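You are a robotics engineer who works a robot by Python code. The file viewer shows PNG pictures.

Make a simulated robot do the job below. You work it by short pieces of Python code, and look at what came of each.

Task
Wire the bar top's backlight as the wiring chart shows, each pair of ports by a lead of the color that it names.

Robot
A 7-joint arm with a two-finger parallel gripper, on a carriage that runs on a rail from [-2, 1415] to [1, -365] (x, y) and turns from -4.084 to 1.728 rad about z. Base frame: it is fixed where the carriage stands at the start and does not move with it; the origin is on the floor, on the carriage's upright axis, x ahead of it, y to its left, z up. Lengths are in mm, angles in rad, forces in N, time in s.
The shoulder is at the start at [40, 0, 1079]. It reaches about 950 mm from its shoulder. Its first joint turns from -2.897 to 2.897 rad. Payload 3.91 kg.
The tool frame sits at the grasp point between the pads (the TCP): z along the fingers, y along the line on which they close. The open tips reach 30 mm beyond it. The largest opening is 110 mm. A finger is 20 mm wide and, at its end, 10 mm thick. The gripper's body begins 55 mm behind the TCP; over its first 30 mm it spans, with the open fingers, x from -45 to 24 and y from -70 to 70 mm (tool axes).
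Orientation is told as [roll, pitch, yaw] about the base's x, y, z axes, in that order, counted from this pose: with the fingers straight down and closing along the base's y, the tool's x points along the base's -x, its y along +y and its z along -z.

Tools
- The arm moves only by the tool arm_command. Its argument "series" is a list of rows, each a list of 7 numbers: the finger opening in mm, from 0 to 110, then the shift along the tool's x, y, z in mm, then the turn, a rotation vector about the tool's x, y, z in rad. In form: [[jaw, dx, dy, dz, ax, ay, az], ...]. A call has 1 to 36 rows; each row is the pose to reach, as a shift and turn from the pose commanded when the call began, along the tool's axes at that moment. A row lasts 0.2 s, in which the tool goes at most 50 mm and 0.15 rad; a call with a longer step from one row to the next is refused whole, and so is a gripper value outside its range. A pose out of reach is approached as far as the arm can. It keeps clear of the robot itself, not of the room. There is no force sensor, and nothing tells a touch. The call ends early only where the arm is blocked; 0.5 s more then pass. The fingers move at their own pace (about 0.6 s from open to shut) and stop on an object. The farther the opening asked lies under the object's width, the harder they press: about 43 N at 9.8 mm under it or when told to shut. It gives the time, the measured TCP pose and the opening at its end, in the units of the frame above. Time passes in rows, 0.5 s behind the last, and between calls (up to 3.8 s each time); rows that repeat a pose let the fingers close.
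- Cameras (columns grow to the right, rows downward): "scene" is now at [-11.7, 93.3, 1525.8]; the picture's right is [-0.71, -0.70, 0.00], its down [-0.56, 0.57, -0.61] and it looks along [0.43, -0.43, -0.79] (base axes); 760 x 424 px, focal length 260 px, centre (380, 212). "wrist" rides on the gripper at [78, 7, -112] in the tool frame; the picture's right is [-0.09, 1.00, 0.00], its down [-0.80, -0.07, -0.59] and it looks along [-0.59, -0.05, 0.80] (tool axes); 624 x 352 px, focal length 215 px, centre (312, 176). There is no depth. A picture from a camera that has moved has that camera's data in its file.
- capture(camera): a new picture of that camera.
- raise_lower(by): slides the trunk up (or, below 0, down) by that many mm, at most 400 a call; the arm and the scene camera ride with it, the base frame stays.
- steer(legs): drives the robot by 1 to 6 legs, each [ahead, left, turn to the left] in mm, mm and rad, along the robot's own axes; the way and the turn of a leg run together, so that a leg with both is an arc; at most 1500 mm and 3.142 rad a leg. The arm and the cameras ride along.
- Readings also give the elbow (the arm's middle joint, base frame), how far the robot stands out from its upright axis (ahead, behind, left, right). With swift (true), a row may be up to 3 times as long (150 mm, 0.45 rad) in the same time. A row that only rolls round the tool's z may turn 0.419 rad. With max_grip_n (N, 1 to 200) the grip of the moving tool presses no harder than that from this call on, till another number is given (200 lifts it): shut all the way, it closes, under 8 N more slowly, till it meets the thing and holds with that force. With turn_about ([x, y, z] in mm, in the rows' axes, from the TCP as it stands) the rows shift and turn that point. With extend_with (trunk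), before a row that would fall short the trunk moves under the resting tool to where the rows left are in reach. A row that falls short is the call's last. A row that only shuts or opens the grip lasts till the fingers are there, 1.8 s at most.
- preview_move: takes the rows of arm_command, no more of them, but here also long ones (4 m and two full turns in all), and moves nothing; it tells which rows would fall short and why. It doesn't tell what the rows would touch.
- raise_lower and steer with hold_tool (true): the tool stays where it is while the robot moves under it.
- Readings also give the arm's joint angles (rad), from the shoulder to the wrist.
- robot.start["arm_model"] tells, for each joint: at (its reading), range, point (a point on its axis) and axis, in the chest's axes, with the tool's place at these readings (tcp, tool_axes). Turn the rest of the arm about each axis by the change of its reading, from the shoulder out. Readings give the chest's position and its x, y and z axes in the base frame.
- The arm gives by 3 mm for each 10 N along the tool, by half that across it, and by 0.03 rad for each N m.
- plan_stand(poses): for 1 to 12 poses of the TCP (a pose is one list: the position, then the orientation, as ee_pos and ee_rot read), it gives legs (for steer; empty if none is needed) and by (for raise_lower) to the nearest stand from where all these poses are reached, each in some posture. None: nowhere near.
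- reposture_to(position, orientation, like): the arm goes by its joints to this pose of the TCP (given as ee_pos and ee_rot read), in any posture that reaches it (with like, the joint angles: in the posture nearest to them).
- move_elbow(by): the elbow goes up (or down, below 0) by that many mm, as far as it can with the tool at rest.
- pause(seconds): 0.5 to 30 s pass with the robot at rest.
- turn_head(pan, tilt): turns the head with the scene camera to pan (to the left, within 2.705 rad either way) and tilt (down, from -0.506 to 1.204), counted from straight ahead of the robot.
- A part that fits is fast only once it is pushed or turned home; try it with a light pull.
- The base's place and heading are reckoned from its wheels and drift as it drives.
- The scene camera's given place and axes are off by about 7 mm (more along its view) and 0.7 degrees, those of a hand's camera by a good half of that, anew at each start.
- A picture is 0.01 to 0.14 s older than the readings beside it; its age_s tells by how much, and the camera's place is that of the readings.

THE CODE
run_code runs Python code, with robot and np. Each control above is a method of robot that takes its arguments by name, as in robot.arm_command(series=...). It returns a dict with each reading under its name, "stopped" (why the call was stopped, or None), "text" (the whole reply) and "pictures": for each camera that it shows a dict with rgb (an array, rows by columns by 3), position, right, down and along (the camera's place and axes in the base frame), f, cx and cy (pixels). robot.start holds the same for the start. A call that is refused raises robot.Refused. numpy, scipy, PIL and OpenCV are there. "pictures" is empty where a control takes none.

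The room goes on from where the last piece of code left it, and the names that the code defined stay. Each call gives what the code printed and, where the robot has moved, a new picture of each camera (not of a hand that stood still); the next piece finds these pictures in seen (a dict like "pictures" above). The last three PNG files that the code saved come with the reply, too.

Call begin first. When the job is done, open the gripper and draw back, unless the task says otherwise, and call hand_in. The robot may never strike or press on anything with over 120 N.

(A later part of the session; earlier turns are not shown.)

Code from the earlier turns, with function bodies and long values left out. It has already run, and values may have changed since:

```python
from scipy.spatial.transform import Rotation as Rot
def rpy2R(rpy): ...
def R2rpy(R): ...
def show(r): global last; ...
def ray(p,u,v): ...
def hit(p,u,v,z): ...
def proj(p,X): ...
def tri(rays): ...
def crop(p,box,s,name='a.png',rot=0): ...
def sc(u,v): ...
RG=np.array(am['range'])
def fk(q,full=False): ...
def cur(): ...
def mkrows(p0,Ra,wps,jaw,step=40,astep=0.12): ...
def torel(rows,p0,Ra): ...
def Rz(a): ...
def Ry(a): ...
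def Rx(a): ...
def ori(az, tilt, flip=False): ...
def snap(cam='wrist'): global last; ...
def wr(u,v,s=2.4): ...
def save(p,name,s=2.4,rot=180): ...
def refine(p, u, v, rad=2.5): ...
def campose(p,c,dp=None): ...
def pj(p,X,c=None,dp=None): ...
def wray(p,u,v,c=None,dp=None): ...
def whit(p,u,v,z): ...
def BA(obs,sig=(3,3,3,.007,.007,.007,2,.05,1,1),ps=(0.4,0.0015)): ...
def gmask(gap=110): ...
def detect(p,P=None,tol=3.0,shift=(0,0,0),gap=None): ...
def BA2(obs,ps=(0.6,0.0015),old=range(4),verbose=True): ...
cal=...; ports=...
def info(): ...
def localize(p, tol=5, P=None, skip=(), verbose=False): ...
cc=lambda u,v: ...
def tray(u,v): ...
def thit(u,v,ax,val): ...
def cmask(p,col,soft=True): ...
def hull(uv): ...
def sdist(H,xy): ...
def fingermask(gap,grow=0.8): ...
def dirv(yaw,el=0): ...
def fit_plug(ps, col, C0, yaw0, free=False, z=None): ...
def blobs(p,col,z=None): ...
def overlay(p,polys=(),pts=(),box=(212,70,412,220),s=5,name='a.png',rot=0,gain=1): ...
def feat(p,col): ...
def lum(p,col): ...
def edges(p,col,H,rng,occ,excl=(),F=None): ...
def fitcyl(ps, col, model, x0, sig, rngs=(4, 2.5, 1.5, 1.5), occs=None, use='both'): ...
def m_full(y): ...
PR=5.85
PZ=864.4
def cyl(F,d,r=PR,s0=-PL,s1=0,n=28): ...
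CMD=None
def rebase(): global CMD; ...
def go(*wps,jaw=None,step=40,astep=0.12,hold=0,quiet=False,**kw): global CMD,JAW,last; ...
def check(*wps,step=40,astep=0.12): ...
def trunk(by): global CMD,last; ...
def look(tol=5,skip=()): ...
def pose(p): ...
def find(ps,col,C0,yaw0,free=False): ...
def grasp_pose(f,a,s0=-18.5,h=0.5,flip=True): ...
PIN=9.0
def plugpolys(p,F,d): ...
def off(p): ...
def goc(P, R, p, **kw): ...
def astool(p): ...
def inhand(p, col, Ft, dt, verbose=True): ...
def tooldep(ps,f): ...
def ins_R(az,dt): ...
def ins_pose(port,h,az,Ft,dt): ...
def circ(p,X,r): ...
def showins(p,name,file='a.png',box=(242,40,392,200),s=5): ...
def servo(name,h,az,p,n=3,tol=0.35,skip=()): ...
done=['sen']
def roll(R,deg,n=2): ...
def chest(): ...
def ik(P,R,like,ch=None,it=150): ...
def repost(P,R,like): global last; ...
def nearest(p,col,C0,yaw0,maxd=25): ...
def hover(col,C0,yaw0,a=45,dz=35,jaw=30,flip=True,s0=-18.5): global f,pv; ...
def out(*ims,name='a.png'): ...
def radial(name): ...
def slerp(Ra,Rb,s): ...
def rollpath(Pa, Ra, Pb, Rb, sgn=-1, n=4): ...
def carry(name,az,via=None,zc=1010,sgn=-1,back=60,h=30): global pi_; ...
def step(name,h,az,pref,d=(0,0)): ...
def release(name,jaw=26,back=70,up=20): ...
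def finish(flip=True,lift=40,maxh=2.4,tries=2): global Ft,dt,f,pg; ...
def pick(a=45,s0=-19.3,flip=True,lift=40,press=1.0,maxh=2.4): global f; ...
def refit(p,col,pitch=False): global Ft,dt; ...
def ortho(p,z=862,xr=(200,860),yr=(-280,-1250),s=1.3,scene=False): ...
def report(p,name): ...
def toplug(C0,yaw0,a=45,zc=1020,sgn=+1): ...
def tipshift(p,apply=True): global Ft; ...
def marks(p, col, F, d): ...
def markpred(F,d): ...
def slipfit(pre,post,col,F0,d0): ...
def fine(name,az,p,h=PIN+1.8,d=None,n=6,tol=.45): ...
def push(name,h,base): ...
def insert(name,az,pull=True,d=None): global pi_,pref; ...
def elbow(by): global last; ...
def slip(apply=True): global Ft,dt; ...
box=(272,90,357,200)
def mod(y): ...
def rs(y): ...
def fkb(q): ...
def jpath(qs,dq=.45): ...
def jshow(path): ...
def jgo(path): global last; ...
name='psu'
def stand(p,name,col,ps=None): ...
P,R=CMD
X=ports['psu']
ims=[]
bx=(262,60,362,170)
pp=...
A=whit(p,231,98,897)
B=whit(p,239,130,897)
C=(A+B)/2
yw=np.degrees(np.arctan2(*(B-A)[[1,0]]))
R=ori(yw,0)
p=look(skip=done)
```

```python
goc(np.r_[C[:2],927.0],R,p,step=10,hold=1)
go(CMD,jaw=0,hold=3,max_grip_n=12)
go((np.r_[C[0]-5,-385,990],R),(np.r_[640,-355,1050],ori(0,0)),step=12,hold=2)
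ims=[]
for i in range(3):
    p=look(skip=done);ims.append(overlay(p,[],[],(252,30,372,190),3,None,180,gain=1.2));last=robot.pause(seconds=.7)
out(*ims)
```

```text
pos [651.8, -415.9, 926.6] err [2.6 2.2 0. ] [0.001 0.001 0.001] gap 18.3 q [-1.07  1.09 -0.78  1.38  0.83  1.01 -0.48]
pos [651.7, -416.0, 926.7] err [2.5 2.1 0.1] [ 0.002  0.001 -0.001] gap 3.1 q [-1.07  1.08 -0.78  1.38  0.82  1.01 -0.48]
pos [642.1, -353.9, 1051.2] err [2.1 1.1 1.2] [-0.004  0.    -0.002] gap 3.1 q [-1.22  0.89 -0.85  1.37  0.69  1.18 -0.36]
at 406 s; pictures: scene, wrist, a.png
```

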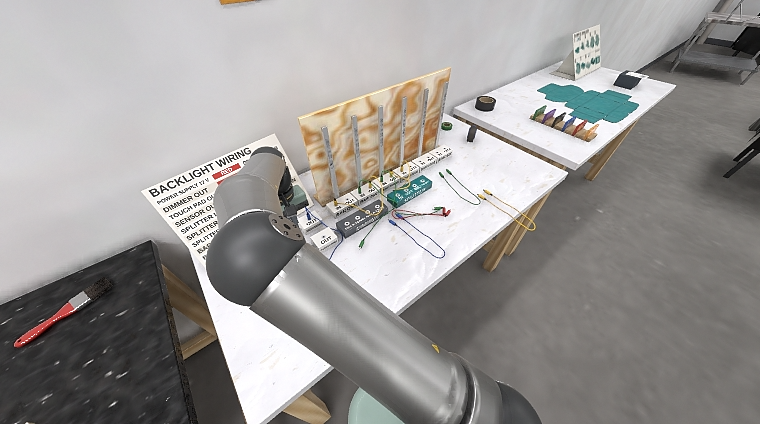

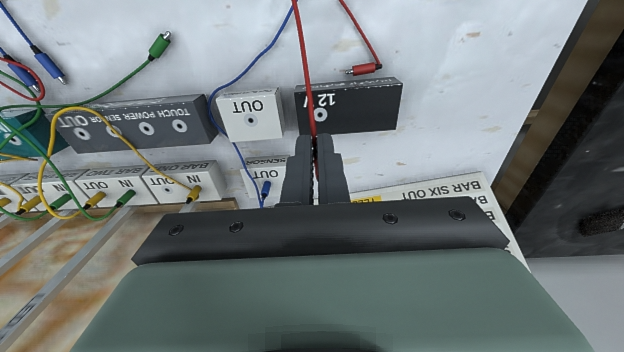

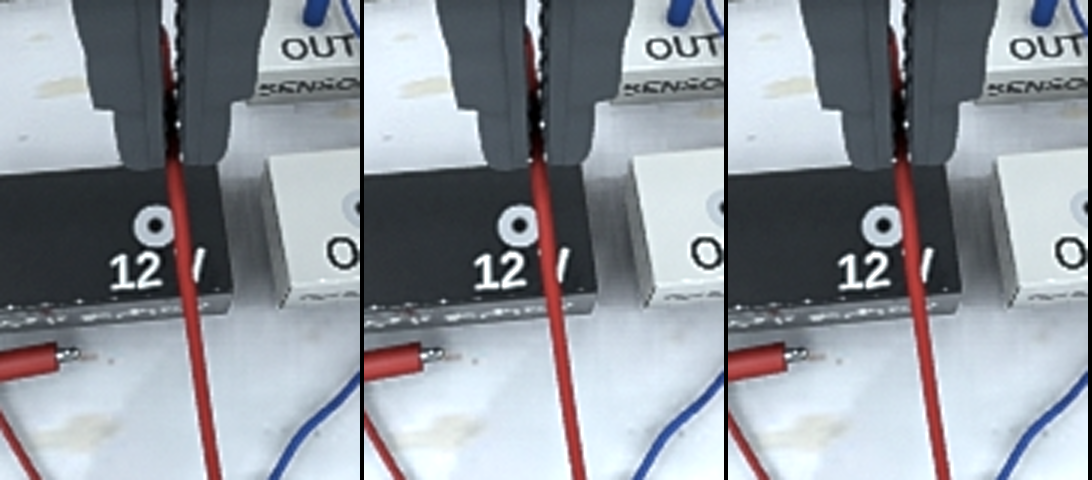

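```python
elbow(100)
go(([560,-380,1050],ori(30,0)),([480,-380,1050],ori(90,0)),step=15,hold=3);info()
last=robot.turn_head(pan=0.55,tilt=0.95)
ps=robot.capture(camera='scene')['pictures']['scene'];u,v=proj(ps,[480,-350,980]).astype(int);crop(ps,(u-70,v-70,u+70,v+70),6,'a.png')
```

```text
q [-0.949, 0.757, -0.361, 1.372, 0.276, 1.061, -0.115] elbow [311.0, -324.8, 1404.3] chest [1.9, -369.5, 1147.6]
pos [480.1, -380.9, 1049.0] err [ 0.1 -0.9 -1. ] [0.006 0.002 0.007] gap 3.1 q [-0.68  0.37  0.01  2.01  0.    0.77 -1.55]
q [-0.677, 0.367, 0.014, 2.011, 0.002, 0.766, -1.55] elbow [204.2, -391.3, 1484.3] chest [2.0, -369.1, 1147.7]
at 412 s; pictures: scene, wrist, a.png
```

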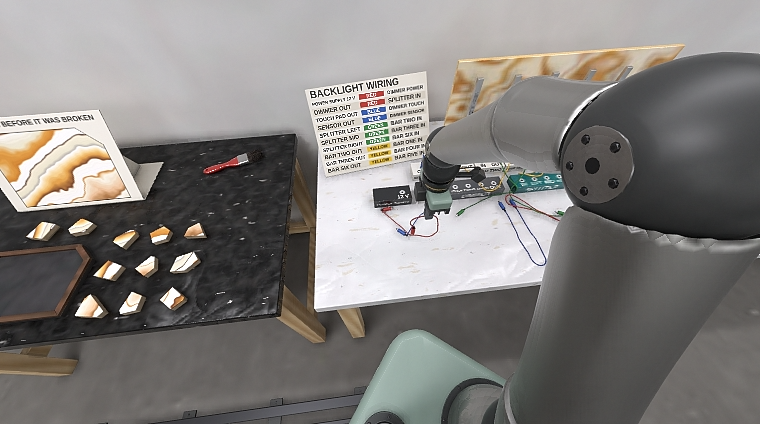

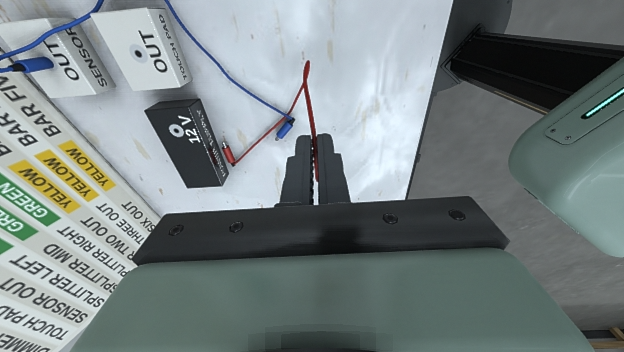

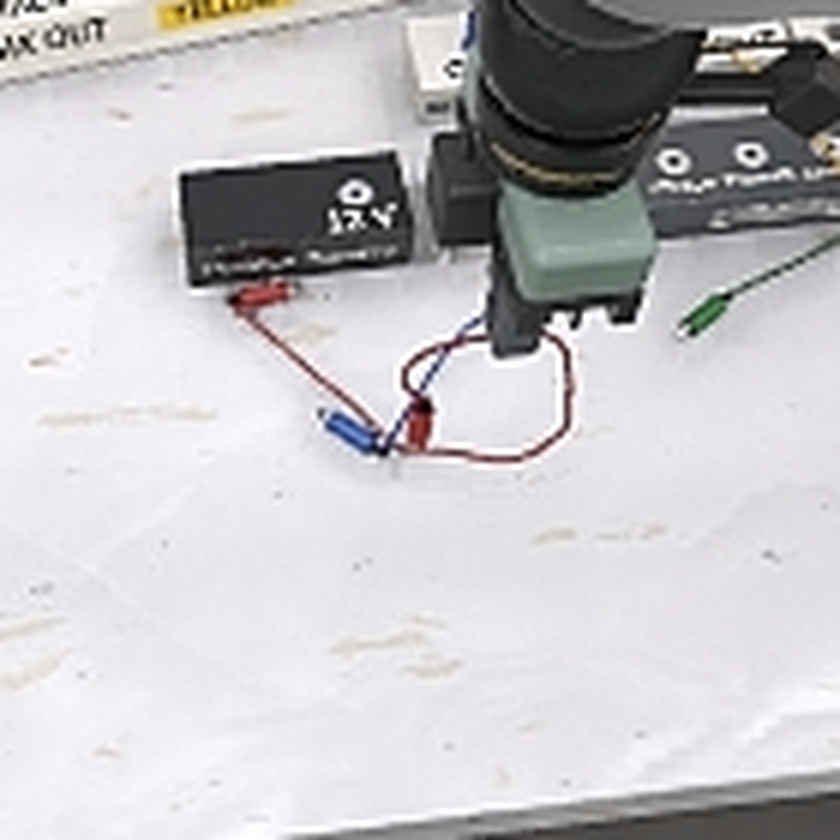

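```python
go(([520,-380,1050],ori(45,10)),([560,-360,1050],ori(0,30)),([600,-350,1030],ori(0,45)),step=15,astep=.1,hold=3);info()
ims=[]
for i in range(3):
    p=look(skip=done);ims.append(overlay(p,[],[],(252,0,372,190),3,None,180,gain=1.2));last=robot.pause(seconds=.7)
ps=robot.capture(camera='scene')['pictures']['scene'];u,v=proj(ps,[640,-350,980]).astype(int)
out(*ims,overlay(ps,[],[],(u-45,v-45,u+45,v+45),6,None))
```

```text
pos [600.3, -350.5, 1028.7] err [ 0.3 -0.5 -1.3] [ 0.002 -0.001  0.001] gap 3.1 q [-0.63  0.49  0.16  2.13  0.47 -0.29 -0.43]
q [-0.627, 0.489, 0.164, 2.131, 0.471, -0.293, -0.429] elbow [243.5, -394.9, 1464.7] chest [1.9, -369.2, 1148.1]
at 420 s; pictures: scene, wrist, a.png
```

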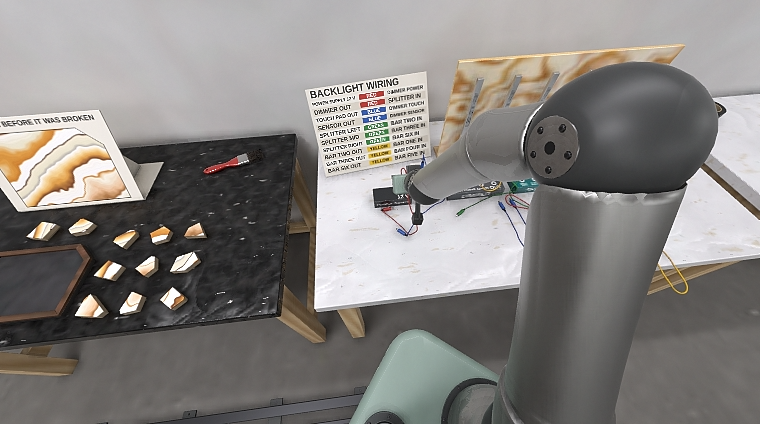

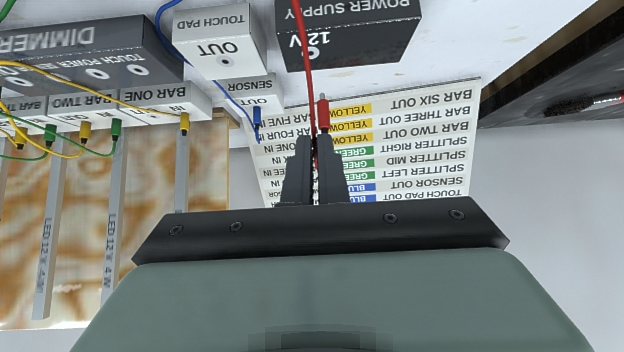

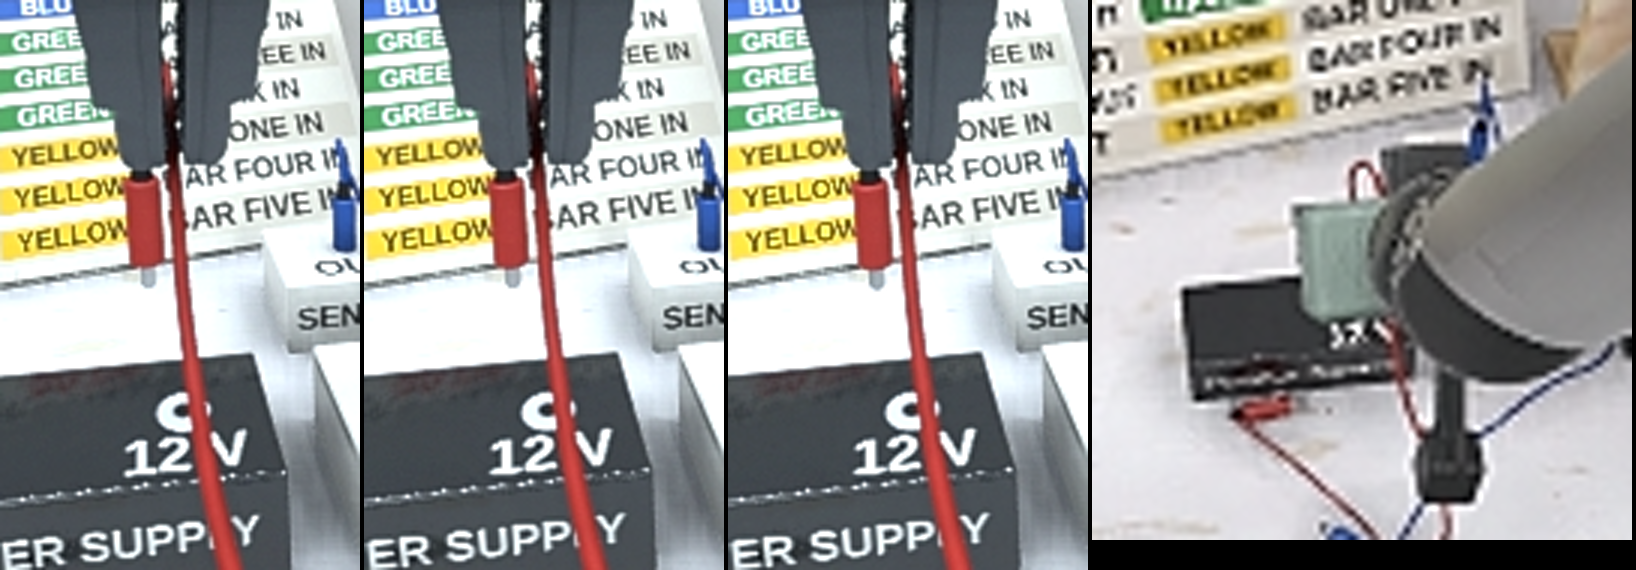

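```python
def hang(p,col,F0,sig=(8,8,8),tilt=1.0,verbose=True,r=5.6,L=26.0):
    def m(y):
        d=np.array([np.radians(y[3]),np.radians(y[4]),-1]);d/=np.linalg.norm(d);return y[:3],d,r,L
    x,rms,Es=fitcyl([p],col,m,[*F0,0,0],[*sig,tilt,tilt],use='chroma',rngs=(3,2,1.5,1.5));F,d,_,_=m(x)
    if verbose: print('hang face',F.round(1),'lean',x[3:].round(1),'rms',round(rms,2),len(Es[0]))
    return F,d
o,d=wray(p,323,102);F0=o+d*205;F,d=hang(p,'red',F0)
tipw=lambda p:pose(p)[0]+pose(p)[1]@[0,0,30]
print('from fingertip',(F-tipw(p)).round(1))
e=ports['psu']+[0,0,PIN+8]-F
go((CMD[0]+e,CMD[1]),step=10,hold=4);p=look(skip=done+['psu']);F,d=hang(p,'red',F+e);print(F-ports['psu'],p['det'].keys())
out(overlay(p,plugpolys(p,F,d)+[circ(p,ports['psu'],3.5)],[],(287,60,357,150),7,None,180,gain=1.2))
```

```text
hang face [ 662.9 -340.   952.7] lean [0.  0.3] rms 0.26 76
from fingertip [ 44.6   9.5 -56.5]
pos [602.2, -358.1, 991.2] err [0.2 1.7 0.9] [ 0.002 -0.001  0.001] gap 3.1 q [-0.56  0.59  0.22  2.13  0.38 -0.38 -0.38]
hang face [ 666.1 -348.   910.7] lean [0.5 0.5] rms 0.12 76
[ 1.14481632  1.8085896  14.74604935] dict_keys(['dO', 'dP', 'dT', 'tp'])
at 422 s; pictures: scene, wrist, a.png
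```

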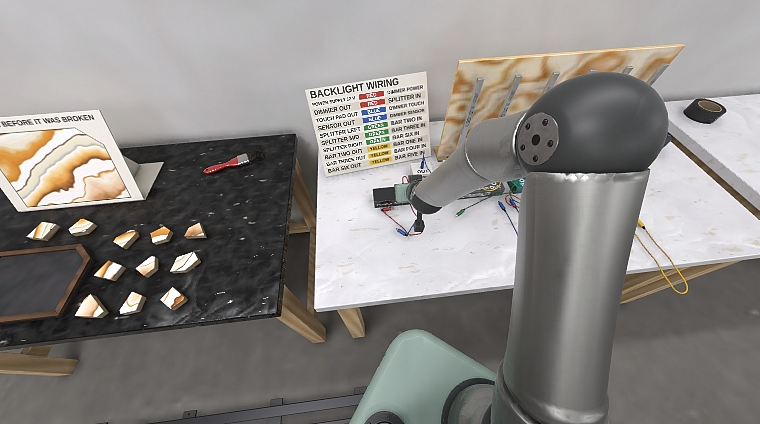

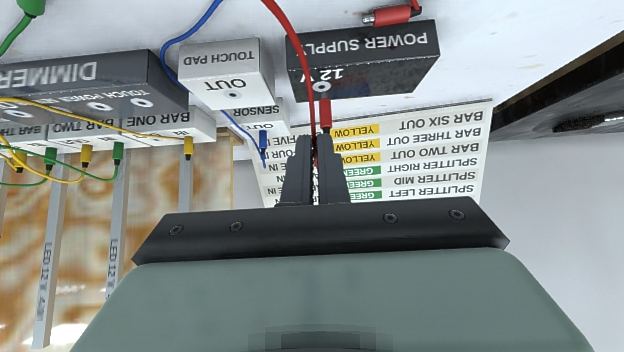

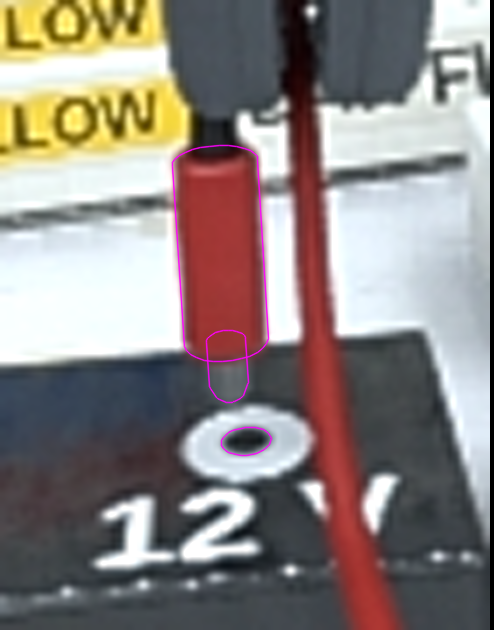

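```python
def tippix(p,F,d):
    g=p['rgb'].astype(float).mean(2);return pj(p,F+d*9.3)
go((CMD[0]+[-.6,-1.8,-3],CMD[1]),step=5,hold=2,quiet=True);ims=[]
for i in range(7):
    p=look(skip=done+['psu']);F,d=hang(p,'red',F,tilt=2,verbose=False);o,_=campose(p,cal)
    print('tcp z',pose(p)[0].round(1),'face',(F-ports['psu']).round(1),'d',d.round(3),'ray at z+8',(o+(F-o)*(904-o[2])/(F[2]-o[2])-ports['psu']).round(1))
    u,v=pj(p,ports['psu']).astype(int);ims.append(overlay(p,[],[],(u-16,v-12,u+16,v+55),6,None,180,gain=1.3))
    if i<6: go((CMD[0]+[0,0,-1.5],CMD[1]),step=5,hold=2,quiet=True)
out(*ims)
```

```text
tcp z [ 599.8 -360.8  986.7] face [-1.7  0.4 13. ] d [ 0.003  0.006 -1.   ] ray at z+8 [7.9 0.8 8. ]
tcp z [ 599.4 -361.7  985.9] face [-3.  -0.3 11.8] d [ 0.012  0.007 -1.   ] ray at z+8 [4.2 0.  8. ]
tcp z [ 599.5 -361.5  984.3] face [-4.  -0.5 10.2] d [-0.008  0.008 -1.   ] ray at z+8 [ 0.2 -0.4  8. ]
tcp z [ 599.3 -361.6  982.6] face [-4.1 -0.6  8.6] d [-0.01   0.003 -1.   ] ray at z+8 [-3.  -0.6  8. ]
tcp z [ 599.7 -361.6  980.3] face [-3.  -0.3  8.1] d [-0.01  -0.029 -1.   ] ray at z+8 [-2.8 -0.3  8. ]
tcp z [ 599.7 -361.5  979.4] face [-3.5  0.3  8.5] d [-0.024 -0.065 -0.998] ray at z+8 [-2.6  0.3  8. ]
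tcp z [ 599.7 -361.6  977.2] face [-2.6  1.   7.9] d [-0.008 -0.141 -0.99 ] ray at z+8 [-2.9  1.   8. ]
at 427 s; pictures: scene, wrist, a.png
```

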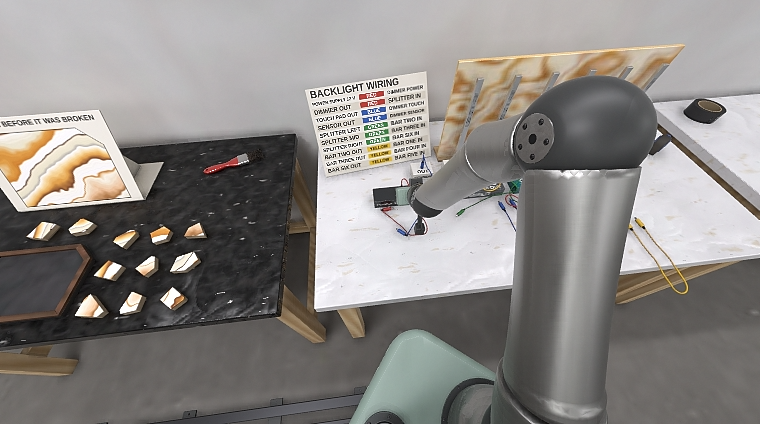

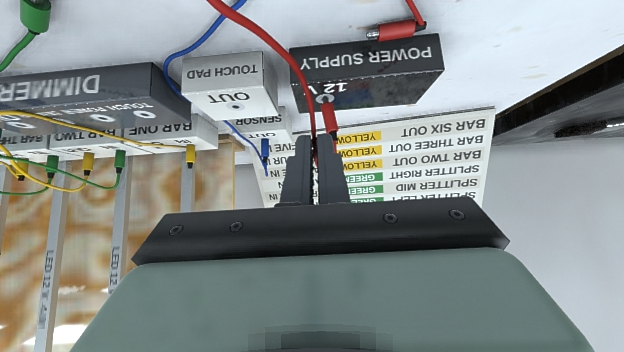

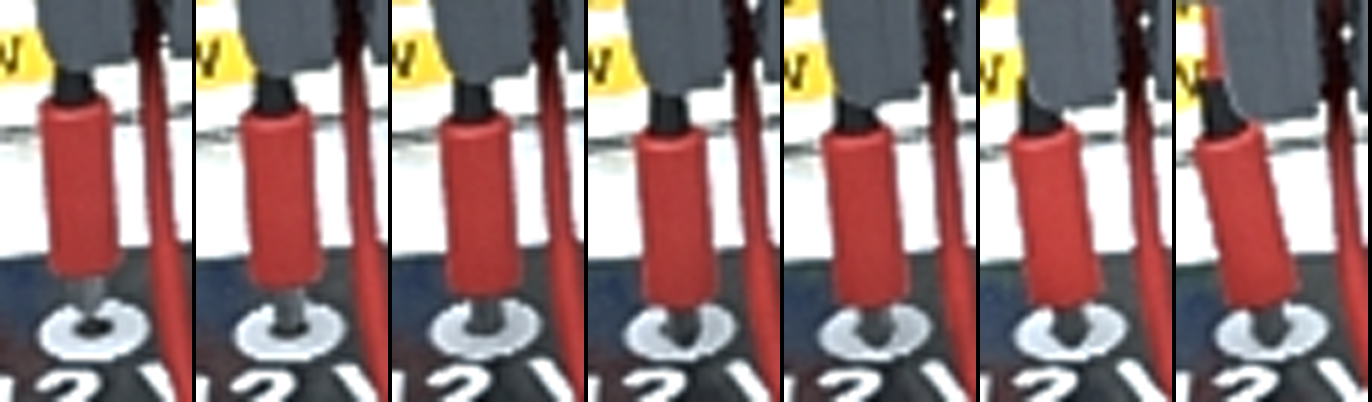

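```python
def lowerhang(name,col,F,n,dz=1.5,face=8.0):
    ims=[]
    for i in range(n):
        p=look(skip=done+[name]);F,d=hang(p,col,F,tilt=2,verbose=False);o,_=campose(p,cal)
        print('tcp',pose(p)[0].round(1),'face',(F-ports[name]).round(1),'d',d[:2].round(3),'ray',(o+(F-o)*(896+face-o[2])/(F[2]-o[2])-ports[name]).round(1)[:2])
        u,v=pj(p,ports[name]).astype(int);ims.append(overlay(p,[],[],(u-16,v-12,u+16,v+55),5,None,180,gain=1.3))
        if i<n-1: go((CMD[0]+[0,0,-dz],CMD[1]),step=5,hold=2,quiet=True)
    return ims,F
go((CMD[0]+[0,0,14],CMD[1]),(CMD[0]+[3.6,.3,14],CMD[1]),(CMD[0]+[3.6,.3,8],CMD[1]),step=5,hold=3,quiet=True)
ims,F=lowerhang('psu','red',ports['psu']+[0,0,11.5],8);out(*ims)
```

```text
tcp [ 602.6 -361.8  985.4] face [-1.2 -0.4 10.2] d [-0.007  0.003] ray [ 2.9 -0.2]
tcp [ 603.  -361.3  983.6] face [ 0.7 -0.4  8. ] d [-0.005 -0.023] ray [ 0.7 -0.4]
tcp [ 604.1 -361.3  981.9] face [2.4 0.2 7.8] d [ 0.022 -0.007] ray [1.9 0.2]
tcp [ 603.5 -361.3  980.3] face [1.8 0.4 8.2] d [ 0.009 -0.027] ray [2.1 0.4]
tcp [ 603.5 -361.3  979.2] face [2.6 0.7 8. ] d [ 0.    -0.057] ray [2.4 0.7]
tcp [ 603.7 -361.3  978.1] face [2.9 1.2 7.8] d [ 0.    -0.101] ray [2.4 1.1]
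tcp [ 604.  -361.4  975.8] face [3.5 1.8 7.2] d [-0.004 -0.187] ray [1.7 1.7]
tcp [ 603.8 -362.4  974.4] face [4.4 2.4 6.7] d [ 0.004 -0.226] ray [1.6 2.3]
at 434 s; pictures: scene, wrist, a.png
```

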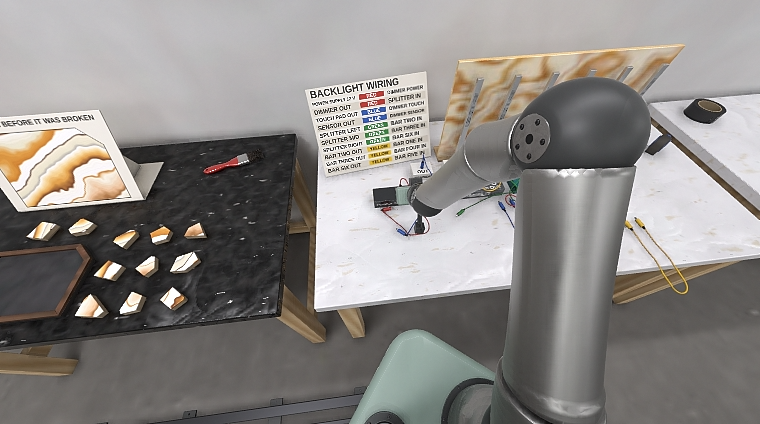

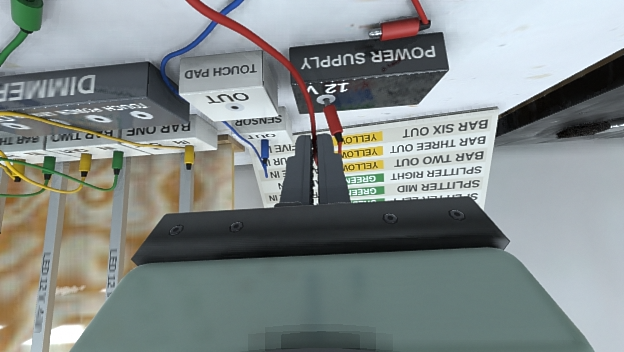

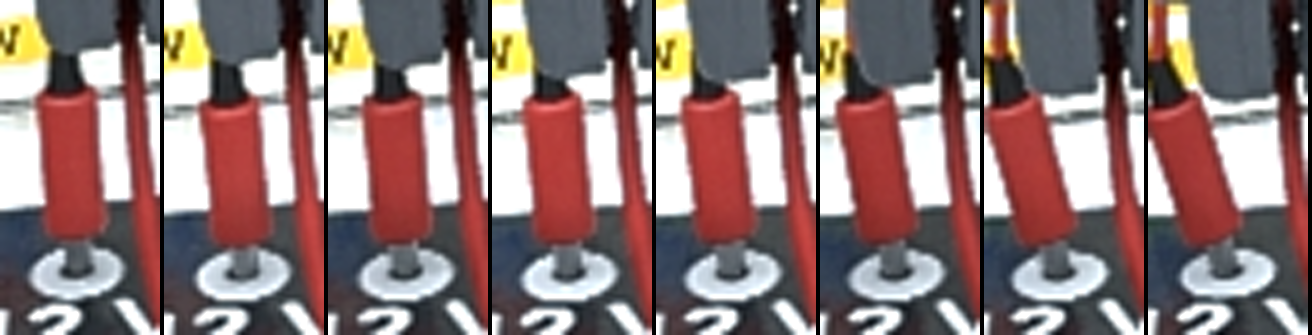

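```python
ims=[]
for i in range(5):
    go((CMD[0]+[0,0,-3.5],CMD[1]),step=5,hold=2,quiet=True);p=look(skip=done+['psu']);u,v=pj(p,ports['psu']).astype(int)
    ims.append(overlay(p,[],[],(u-16,v-12,u+40,v+55),5,None,180,gain=1.3))
out(*ims)
```

```text
at 438 s; pictures: scene, wrist, a.png
```

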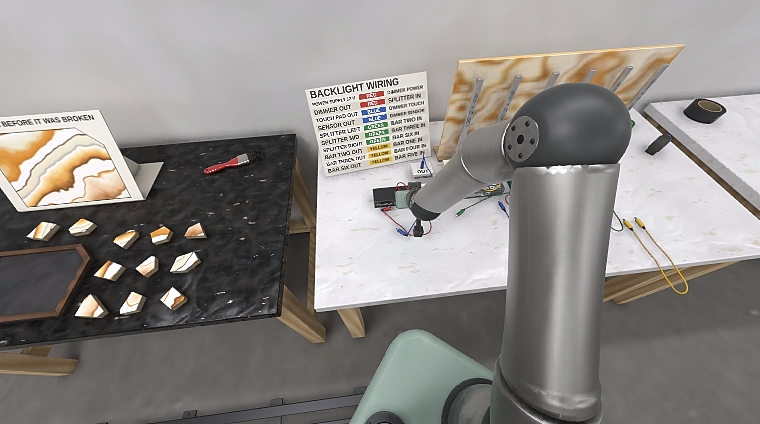

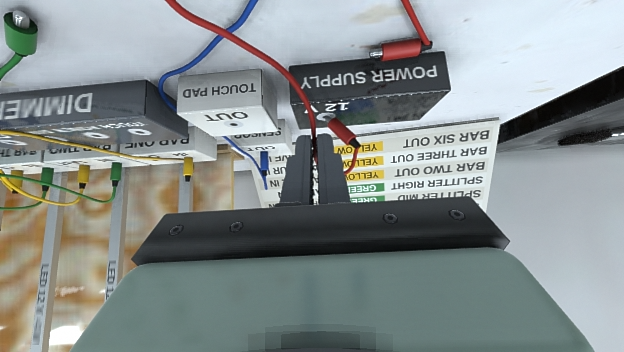

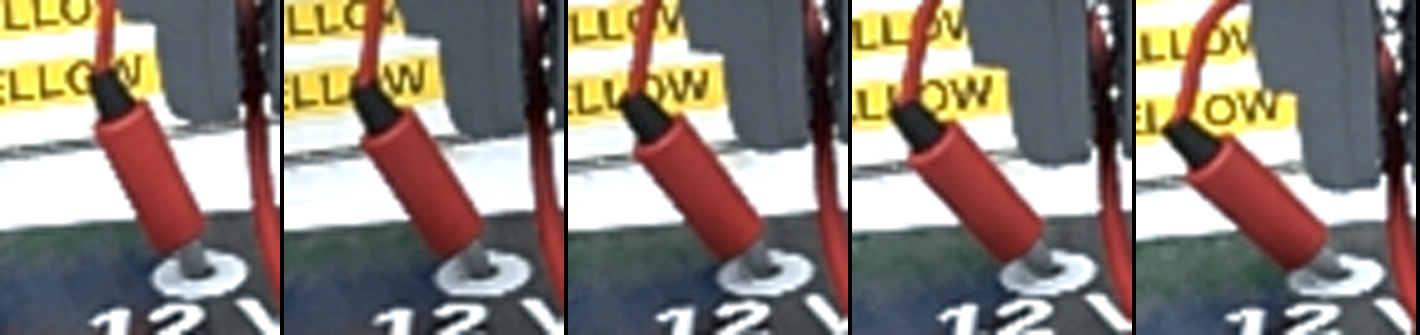

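```python
P0=CMD[0].copy()
go((P0+[0,0,35],CMD[1]),(P0+[-2,0,35],CMD[1]),(P0+[-2,0,29.5],CMD[1]),step=6,hold=4,quiet=True)
ims,F=lowerhang('psu','red',ports['psu']+[0,0,11.5],8,dz=1.7);out(*ims)
```

```text
tcp [ 601.4 -360.6  985.8] face [-2.8 -0.1  9.9] d [-0.002  0.002] ray [0.7 0. ]
tcp [ 601.6 -360.7  984.8] face [-4.1 -0.2  9.7] d [-0.01  0.  ] ray [-1. -0.]
tcp [ 600.5 -360.4  982.9] face [-4.1  0.2  9.1] d [ 0.005 -0.029] ray [-2.   0.3]
tcp [ 600.8 -360.3  981.1] face [-3.4  0.6  8.9] d [-0.004 -0.068] ray [-1.8  0.6]
tcp [ 601.3 -360.4  979.3] face [-3.   1.   8.6] d [-0.011 -0.126] ray [-1.9  1. ]
tcp [ 601.3 -360.4  978.1] face [-2.4  1.4  8.3] d [ 0.002 -0.168] ray [-2.   1.4]
tcp [ 601.  -361.3  976.2] face [-3.1  2.   8.4] d [-0.013 -0.224] ray [-2.4  2.1]
tcp [ 601.2 -360.4  974. ] face [-1.7  2.8  7.4] d [-0.011 -0.305] ray [-3.   2.7]
at 445 s; pictures: scene, wrist, a.png
```

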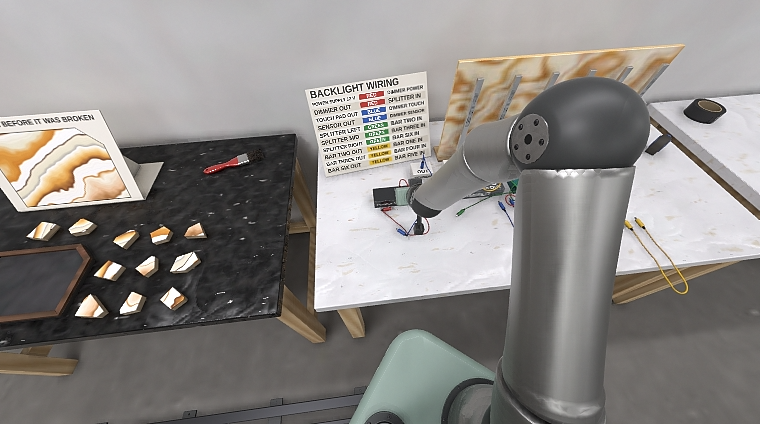

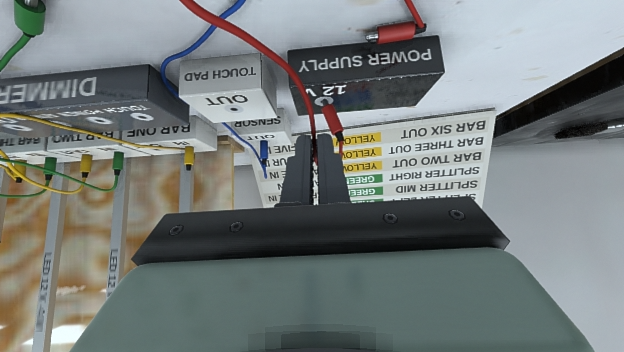

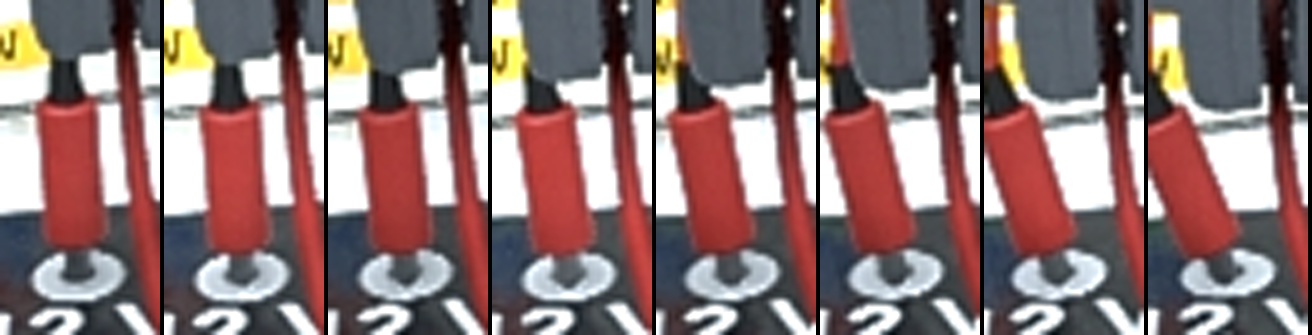

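```python
P0=CMD[0].copy();R=CMD[1]
go((P0+[0,0,20],R),(P0+[1.7,-.2,20],R),(P0+[1.7,-.2,12],R),step=6,hold=4,quiet=True)
ims,F=lowerhang('psu','red',ports['psu']+[0,0,11.5],5,dz=2.5)
P1=CMD[0].copy()
for up,stp in [(25,25),(48,48)]:
    go((P1+[0,0,up],R),step=8,hold=6,quiet=True)
    go((P1,R),step=stp,hold=3,quiet=True)
    i,F=lowerhang('psu','red',ports['psu']+[0,0,8],1);ims+=i
out(*ims)
```

```text
tcp [ 602.4 -362.2  986.1] face [-4.  -0.8 10.6] d [-0.016  0.005] ray [ 0.7 -0.7]
tcp [ 603.6 -362.3  984.3] face [-3.7 -0.9  9.3] d [-0.023 -0.015] ray [-1.3 -0.8]
tcp [ 604.1 -362.2  981.5] face [-1.2 -0.   8.2] d [-0.018 -0.083] ray [-0.9 -0. ]
tcp [ 604.4 -362.   978.4] face [-2.1  0.8  8.8] d [-0.001 -0.165] ray [-0.7  0.9]
tcp [ 604.4 -362.1  976.3] face [-0.8  1.4  7.8] d [-0.003 -0.242] ray [-1.3  1.4]
tcp [ 602.5 -361.6  976. ] face [-4.2  3.5 10.7] d [0.005 0.011] ray [1.3 3.8]
tcp [ 601.2 -362.1  975.1] face [0. 0. 8.] d [0. 0.] ray [-0.1 -0. ]
at 457 s; pictures: scene, wrist, a.png
```

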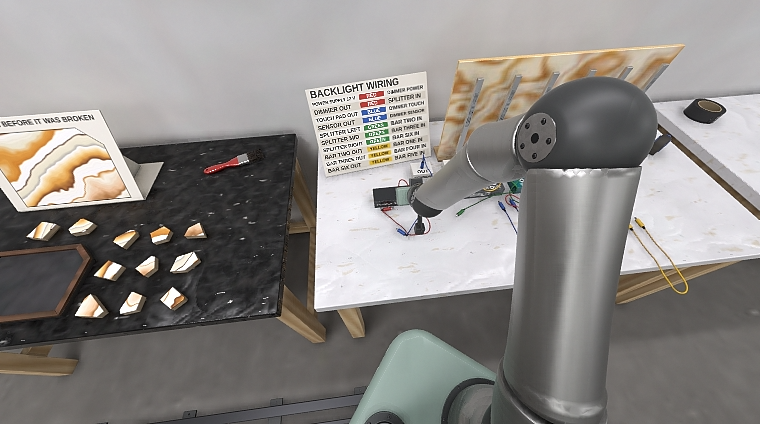

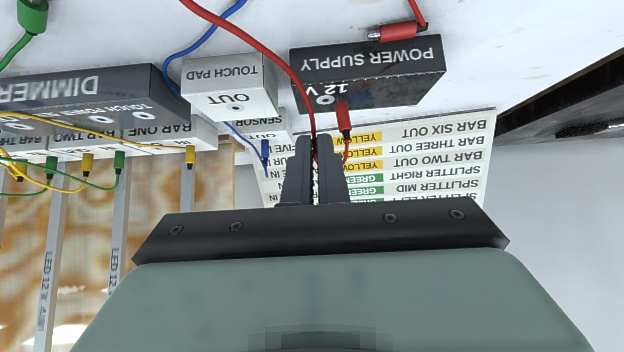

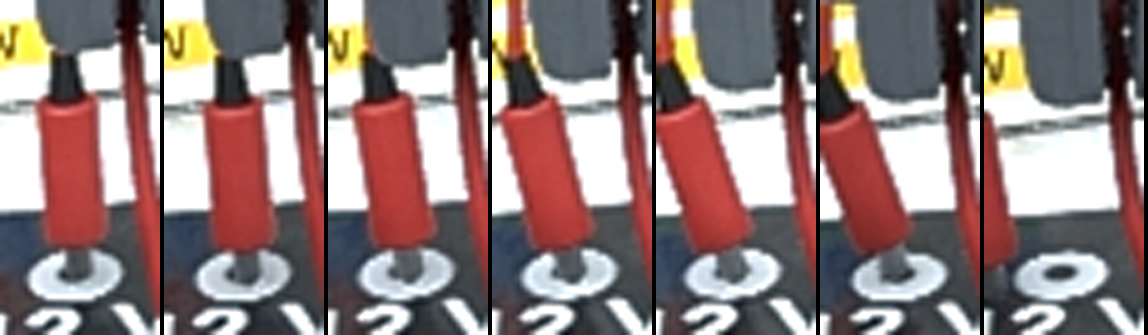

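```python
R=CMD[1]
go((CMD[0]+[0,0,25],R),([560,-250,1000],R),([560,-240,990],ori(0,10)),step=15,astep=.1,hold=2)
go(([560,-240,955],ori(0,5)),([530,-240,920],ori(0,0)),([490,-245,897],ori(0,0)),step=10,hold=2)
go(CMD,jaw=24,hold=1,max_grip_n=200)
go((CMD[0]+[0,0,70],CMD[1]),step=20)
Pa,Ra=CMD
go(*rollpath(Pa,Ra,[530,-300,1030],ori(-10,30,True),+1),astep=.14,step=30,hold=1,jaw=110);info()
p=look(skip=done);print(blobs(p,'red',PZ),blobs(p,'blue',PZ));out(overlay(p,[],[],(172,0,532,215),3,None))
```

```text
pos [558.8, -241.2, 989.1] err [-1.2 -1.2 -0.9] [0.004 0.002 0.002] gap 3.1 q [-1.62  0.83 -0.92  1.81  0.91  0.77 -0.39]
pos [490.0, -244.7, 898.1] err [0.  0.3 1.1] [0.006 0.003 0.005] gap 3.1 q [-1.58  0.92 -0.78  1.93  1.    0.74 -0.49]
pos [489.9, -244.7, 898.1] err [-0.1  0.3  1.1] [0.006 0.003 0.005] gap 24.2 q [-1.58  0.92 -0.78  1.93  1.    0.74 -0.49]
pos [489.3, -244.8, 967.4] err [-0.7  0.2  0.4] [0.006 0.003 0.005] gap 24.2 q [-1.66  0.8  -0.91  1.94  0.87  0.85 -0.4 ]
pos [522.3, -291.5, 1018.9] err [-1.  -0.7 -0.6] [ 0.008 -0.003  0.002] gap 109.6 q [-1.83  0.74 -1.13  2.13  1.26  0.5   1.96]
pos [529.5, -300.0, 1028.4] err [-0.5  0.  -1.6] [0.007 0.    0.002] gap 109.6 q [-1.84  0.71 -1.13  2.16  1.37  0.4   2.4 ]
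q [-1.841, 0.714, -1.129, 2.164, 1.367, 0.403, 2.405] elbow [162.6, -164.0, 1422.8] chest [1.7, -369.2, 1146.5]
[(array([ 617.1, -291.6]), -83.9, array([11., 27.]), (297, 95)), (array([ 546.9, -275.6]), 23.8, array([11., 26.]), (298, 149))] [(array([ 667.9, -506.8]), 0.8, array([ 6., 25.]), (454, 9)), (array([ 586.2, -685.6]), 7.7, array([17., 28.]), (615, 36)), (array([ 549.7, -689.5]), -1.4, array([ 4., 25.]), (621, 66)), (array([ 525.3, -327.6]), 45.2, array([10., 27.]), (339, 156))]
at 472 s; pictures: scene, wrist, a.png
```

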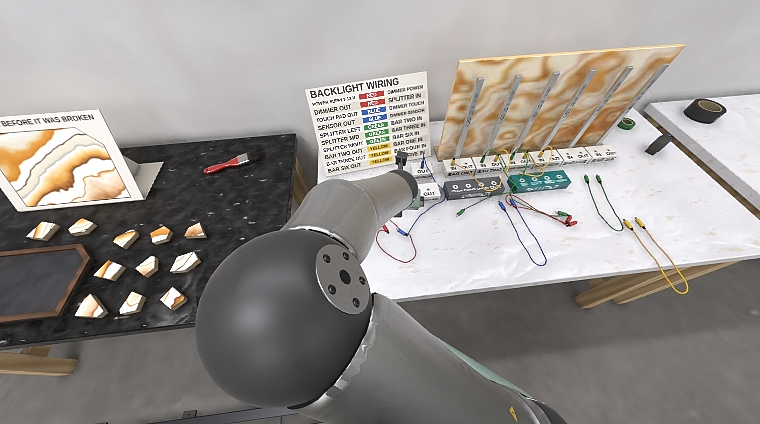

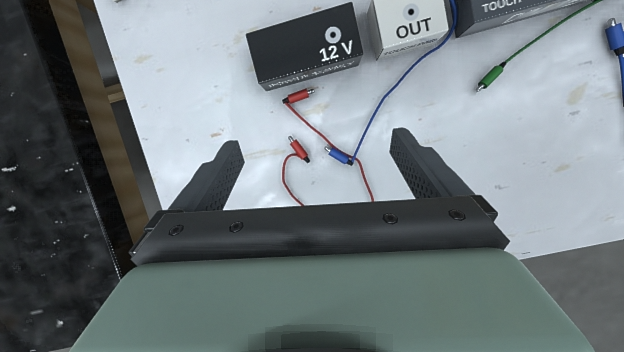

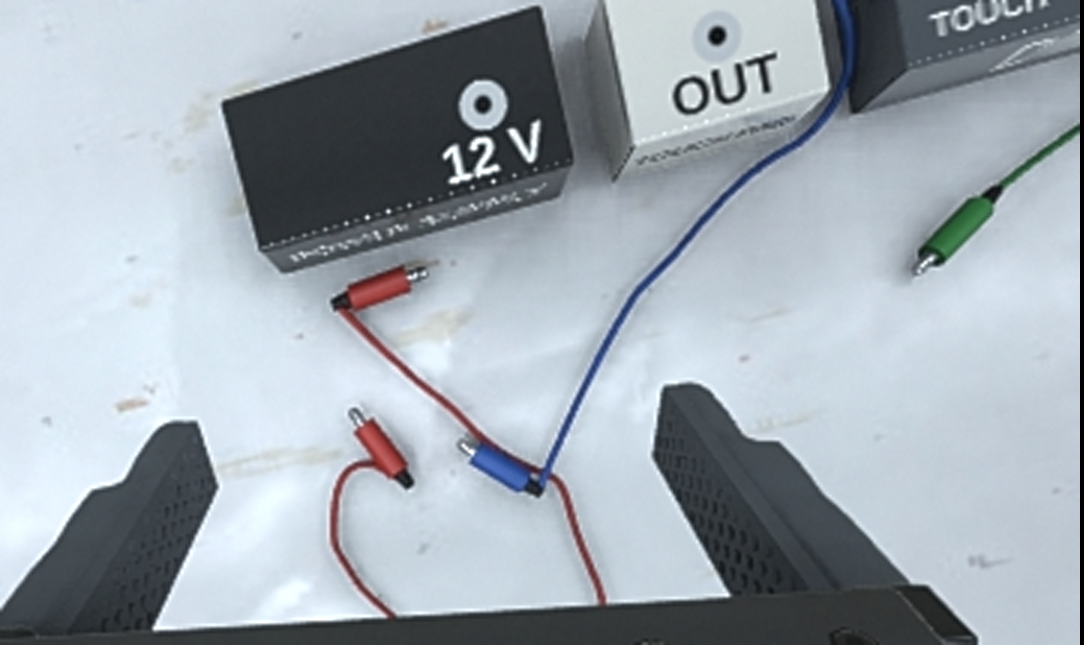

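```python
def gp(C0,yaw0,a=45,s0=-19.3):
    ff=dict(F=np.r_[C0[:2],PZ]+dirv(yaw0)*13,d=dirv(yaw0),C=np.r_[C0[:2],PZ],yaw=yaw0);return grasp_pose(ff,a,s0,2)
def sols(P,R,n=60,seed=0):
    rng=np.random.default_rng(seed);S=[]
    for i in range(n):
        like=np.array([rng.uniform(-1.5,1),rng.uniform(.3,1.3),rng.uniform(-1,1),rng.uniform(.8,2.3),rng.uniform(-2.6,2.6),rng.uniform(-1.3,1.3),rng.uniform(-2.7,2.7)])
        q,e,el,w=ik(P,R,like,it=70)
        if e<.3 and np.linalg.norm(Rot.from_matrix(fkb(q)[1].T@R).as_rotvec())<.01 and q[1]>0 and abs(q[2])<1.4: S.append((q,el))
    return S
def safe_jmove(P,R,like,zmin=985,run=True):
    q,e,el,w=ik(P,R,like);q0=np.array(last['joint angles'],float);best=None
    for k in range(40):
        rng=np.random.default_rng(k);mid=(q0+q)/2
        if k: mid=mid+rng.normal(0,1,7)*[.15,.2,.15,.2,.5,.2,.5]
        mid=np.clip(mid,RG[:,0]+.1,RG[:,1]-.1);path=jpath([mid,q],.55);fine_=jpath([mid,q],.1)
        T=np.array([fkb(x)[0] for x in fine_]);ends=np.array([fkb(q0)[0],P])
        cost=max(0,zmin-T[:,2].min())*10+max(0,T[:,0].max()-max(680,ends[:,0].max()))*10+max(0,min(400,ends[:,0].min())-T[:,0].min())*10+np.linalg.norm(np.diff(T,axis=0),axis=1).sum()
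        if best is None or cost<best[0]: best=(cost,path,T)
    T=best[2];print('to',q.round(2),'ik err',round(e,1),'hand box',T.min(0).round(0),T.max(0).round(0))
    if e>.5 or T[:,2].min()<zmin-25: raise RuntimeError('no safe path')
    if run: jgo(best[1])
LEFT=[-0.2,0.8,0.9,2.2,0.7,-.9,2.2]
G,R=gp([547,-275.6],24)
for dz in(0,130):
    q,e,el,w=ik(G+[0,0,dz],R,LEFT);print(q.round(2),round(e,1),el.round(0))
go(CMD,jaw=26,quiet=True)
safe_jmove(G+[0,0,150],R,LEFT)
i1=hover('red',[547,-275.6],24,jaw=26);out(i1)
```

```text
[-0.06  1.06  0.82  2.26  0.28 -0.68  2.09] 0.0 [ 331. -566. 1311.]
[ 0.04  0.66  0.99  2.32  0.56 -0.42  2.07] 0.0 [ 245. -532. 1433.]
to [ 0.06  0.59  1.    2.31  0.59 -0.36  2.07] ik err 0.0 hand box [ 513. -320.  994.] [ 547. -268. 1043.]
q [0.072, 0.592, 1.018, 2.313, 0.621, -0.353, 2.049] elbow [223.3, -522.1, 1452.2] chest [0.4, -370.2, 1147.7]
pos [528.1, -281.4, 925.6] err [-1.   2.2  1.8] [-0.002 -0.001 -0.   ] gap 26.0 q [-0.01  0.98  0.91  2.29  0.4  -0.64  2.02]
plug red [ 548.5 -275.7  864.4   23.2   -0. ] rms 0.28 n 76
at 484 s; pictures: scene, wrist, a.png
```

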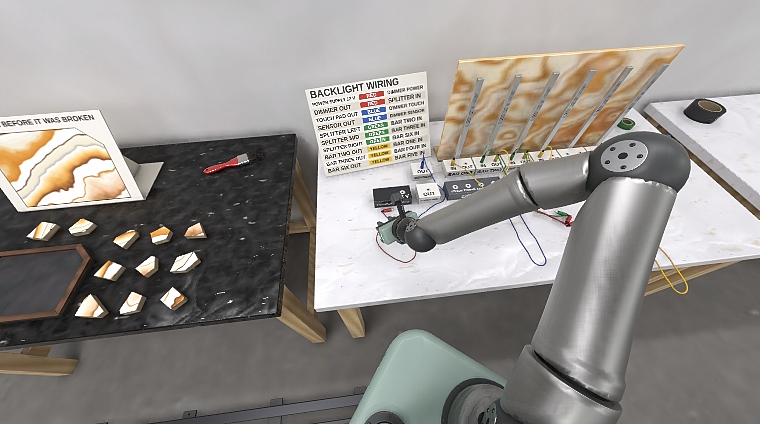

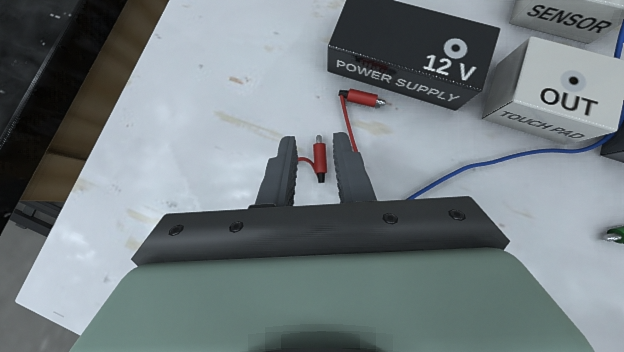

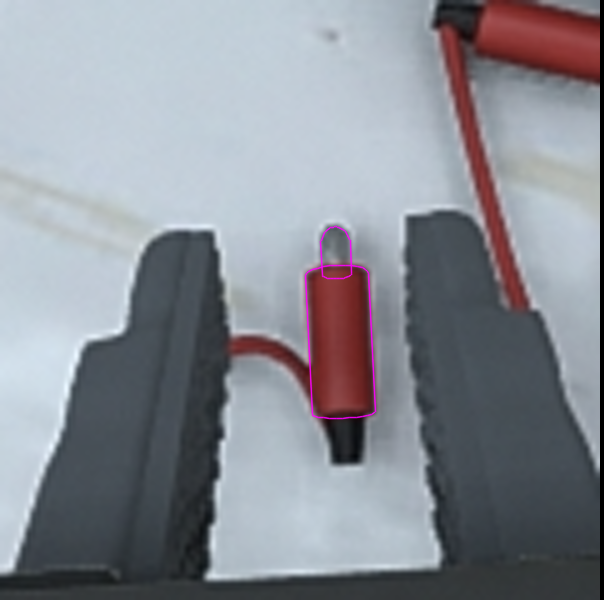

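```python
i2=pick();slip(False)
az=0.
out(i2,carry('psu',az,zc=1000))
```

```text
plug red [ 548.2 -275.3  864.4   23.6    0. ] rms 0.33 n 93
corner over contact height -0.5
plug red [ 548.5 -273.8  864.4   23.6    0. ] rms 0.35 n 97
Ft [ 6.91 -1.1  40.76] dt [0.71  0.001 0.705]
pos [529.7, -282.2, 927.3] err [-0.3  3.1  0.7] [0.    0.003 0.004] gap 10.1 q [-0.01  0.98  0.9   2.29  0.4  -0.64  2.03]
bias [-0.24  0.08  0.9 ] moved px [-1.82 -1.4  -1.32] axial, pitch, depth [0.98 2.22 0.07] res [ 0.   0.1 -0.1  0.3  0.4  0.1]
tip clearance 5.4
pos [640.8, -347.6, 969.9] err [-0.1  2.2  1.3] [ 0.001 -0.003  0.003] gap 10.0 q [-0.88  0.69 -0.14  1.99  0.03 -0.32  0.11]
q [-0.876, 0.688, -0.141, 1.993, 0.03, -0.323, 0.108] elbow [296.1, -343.6, 1413.7] chest [0.3, -370.0, 1147.7]
face [-0.86  0.99 40.19] n 4
at 494 s; pictures: scene, wrist, a.png
```

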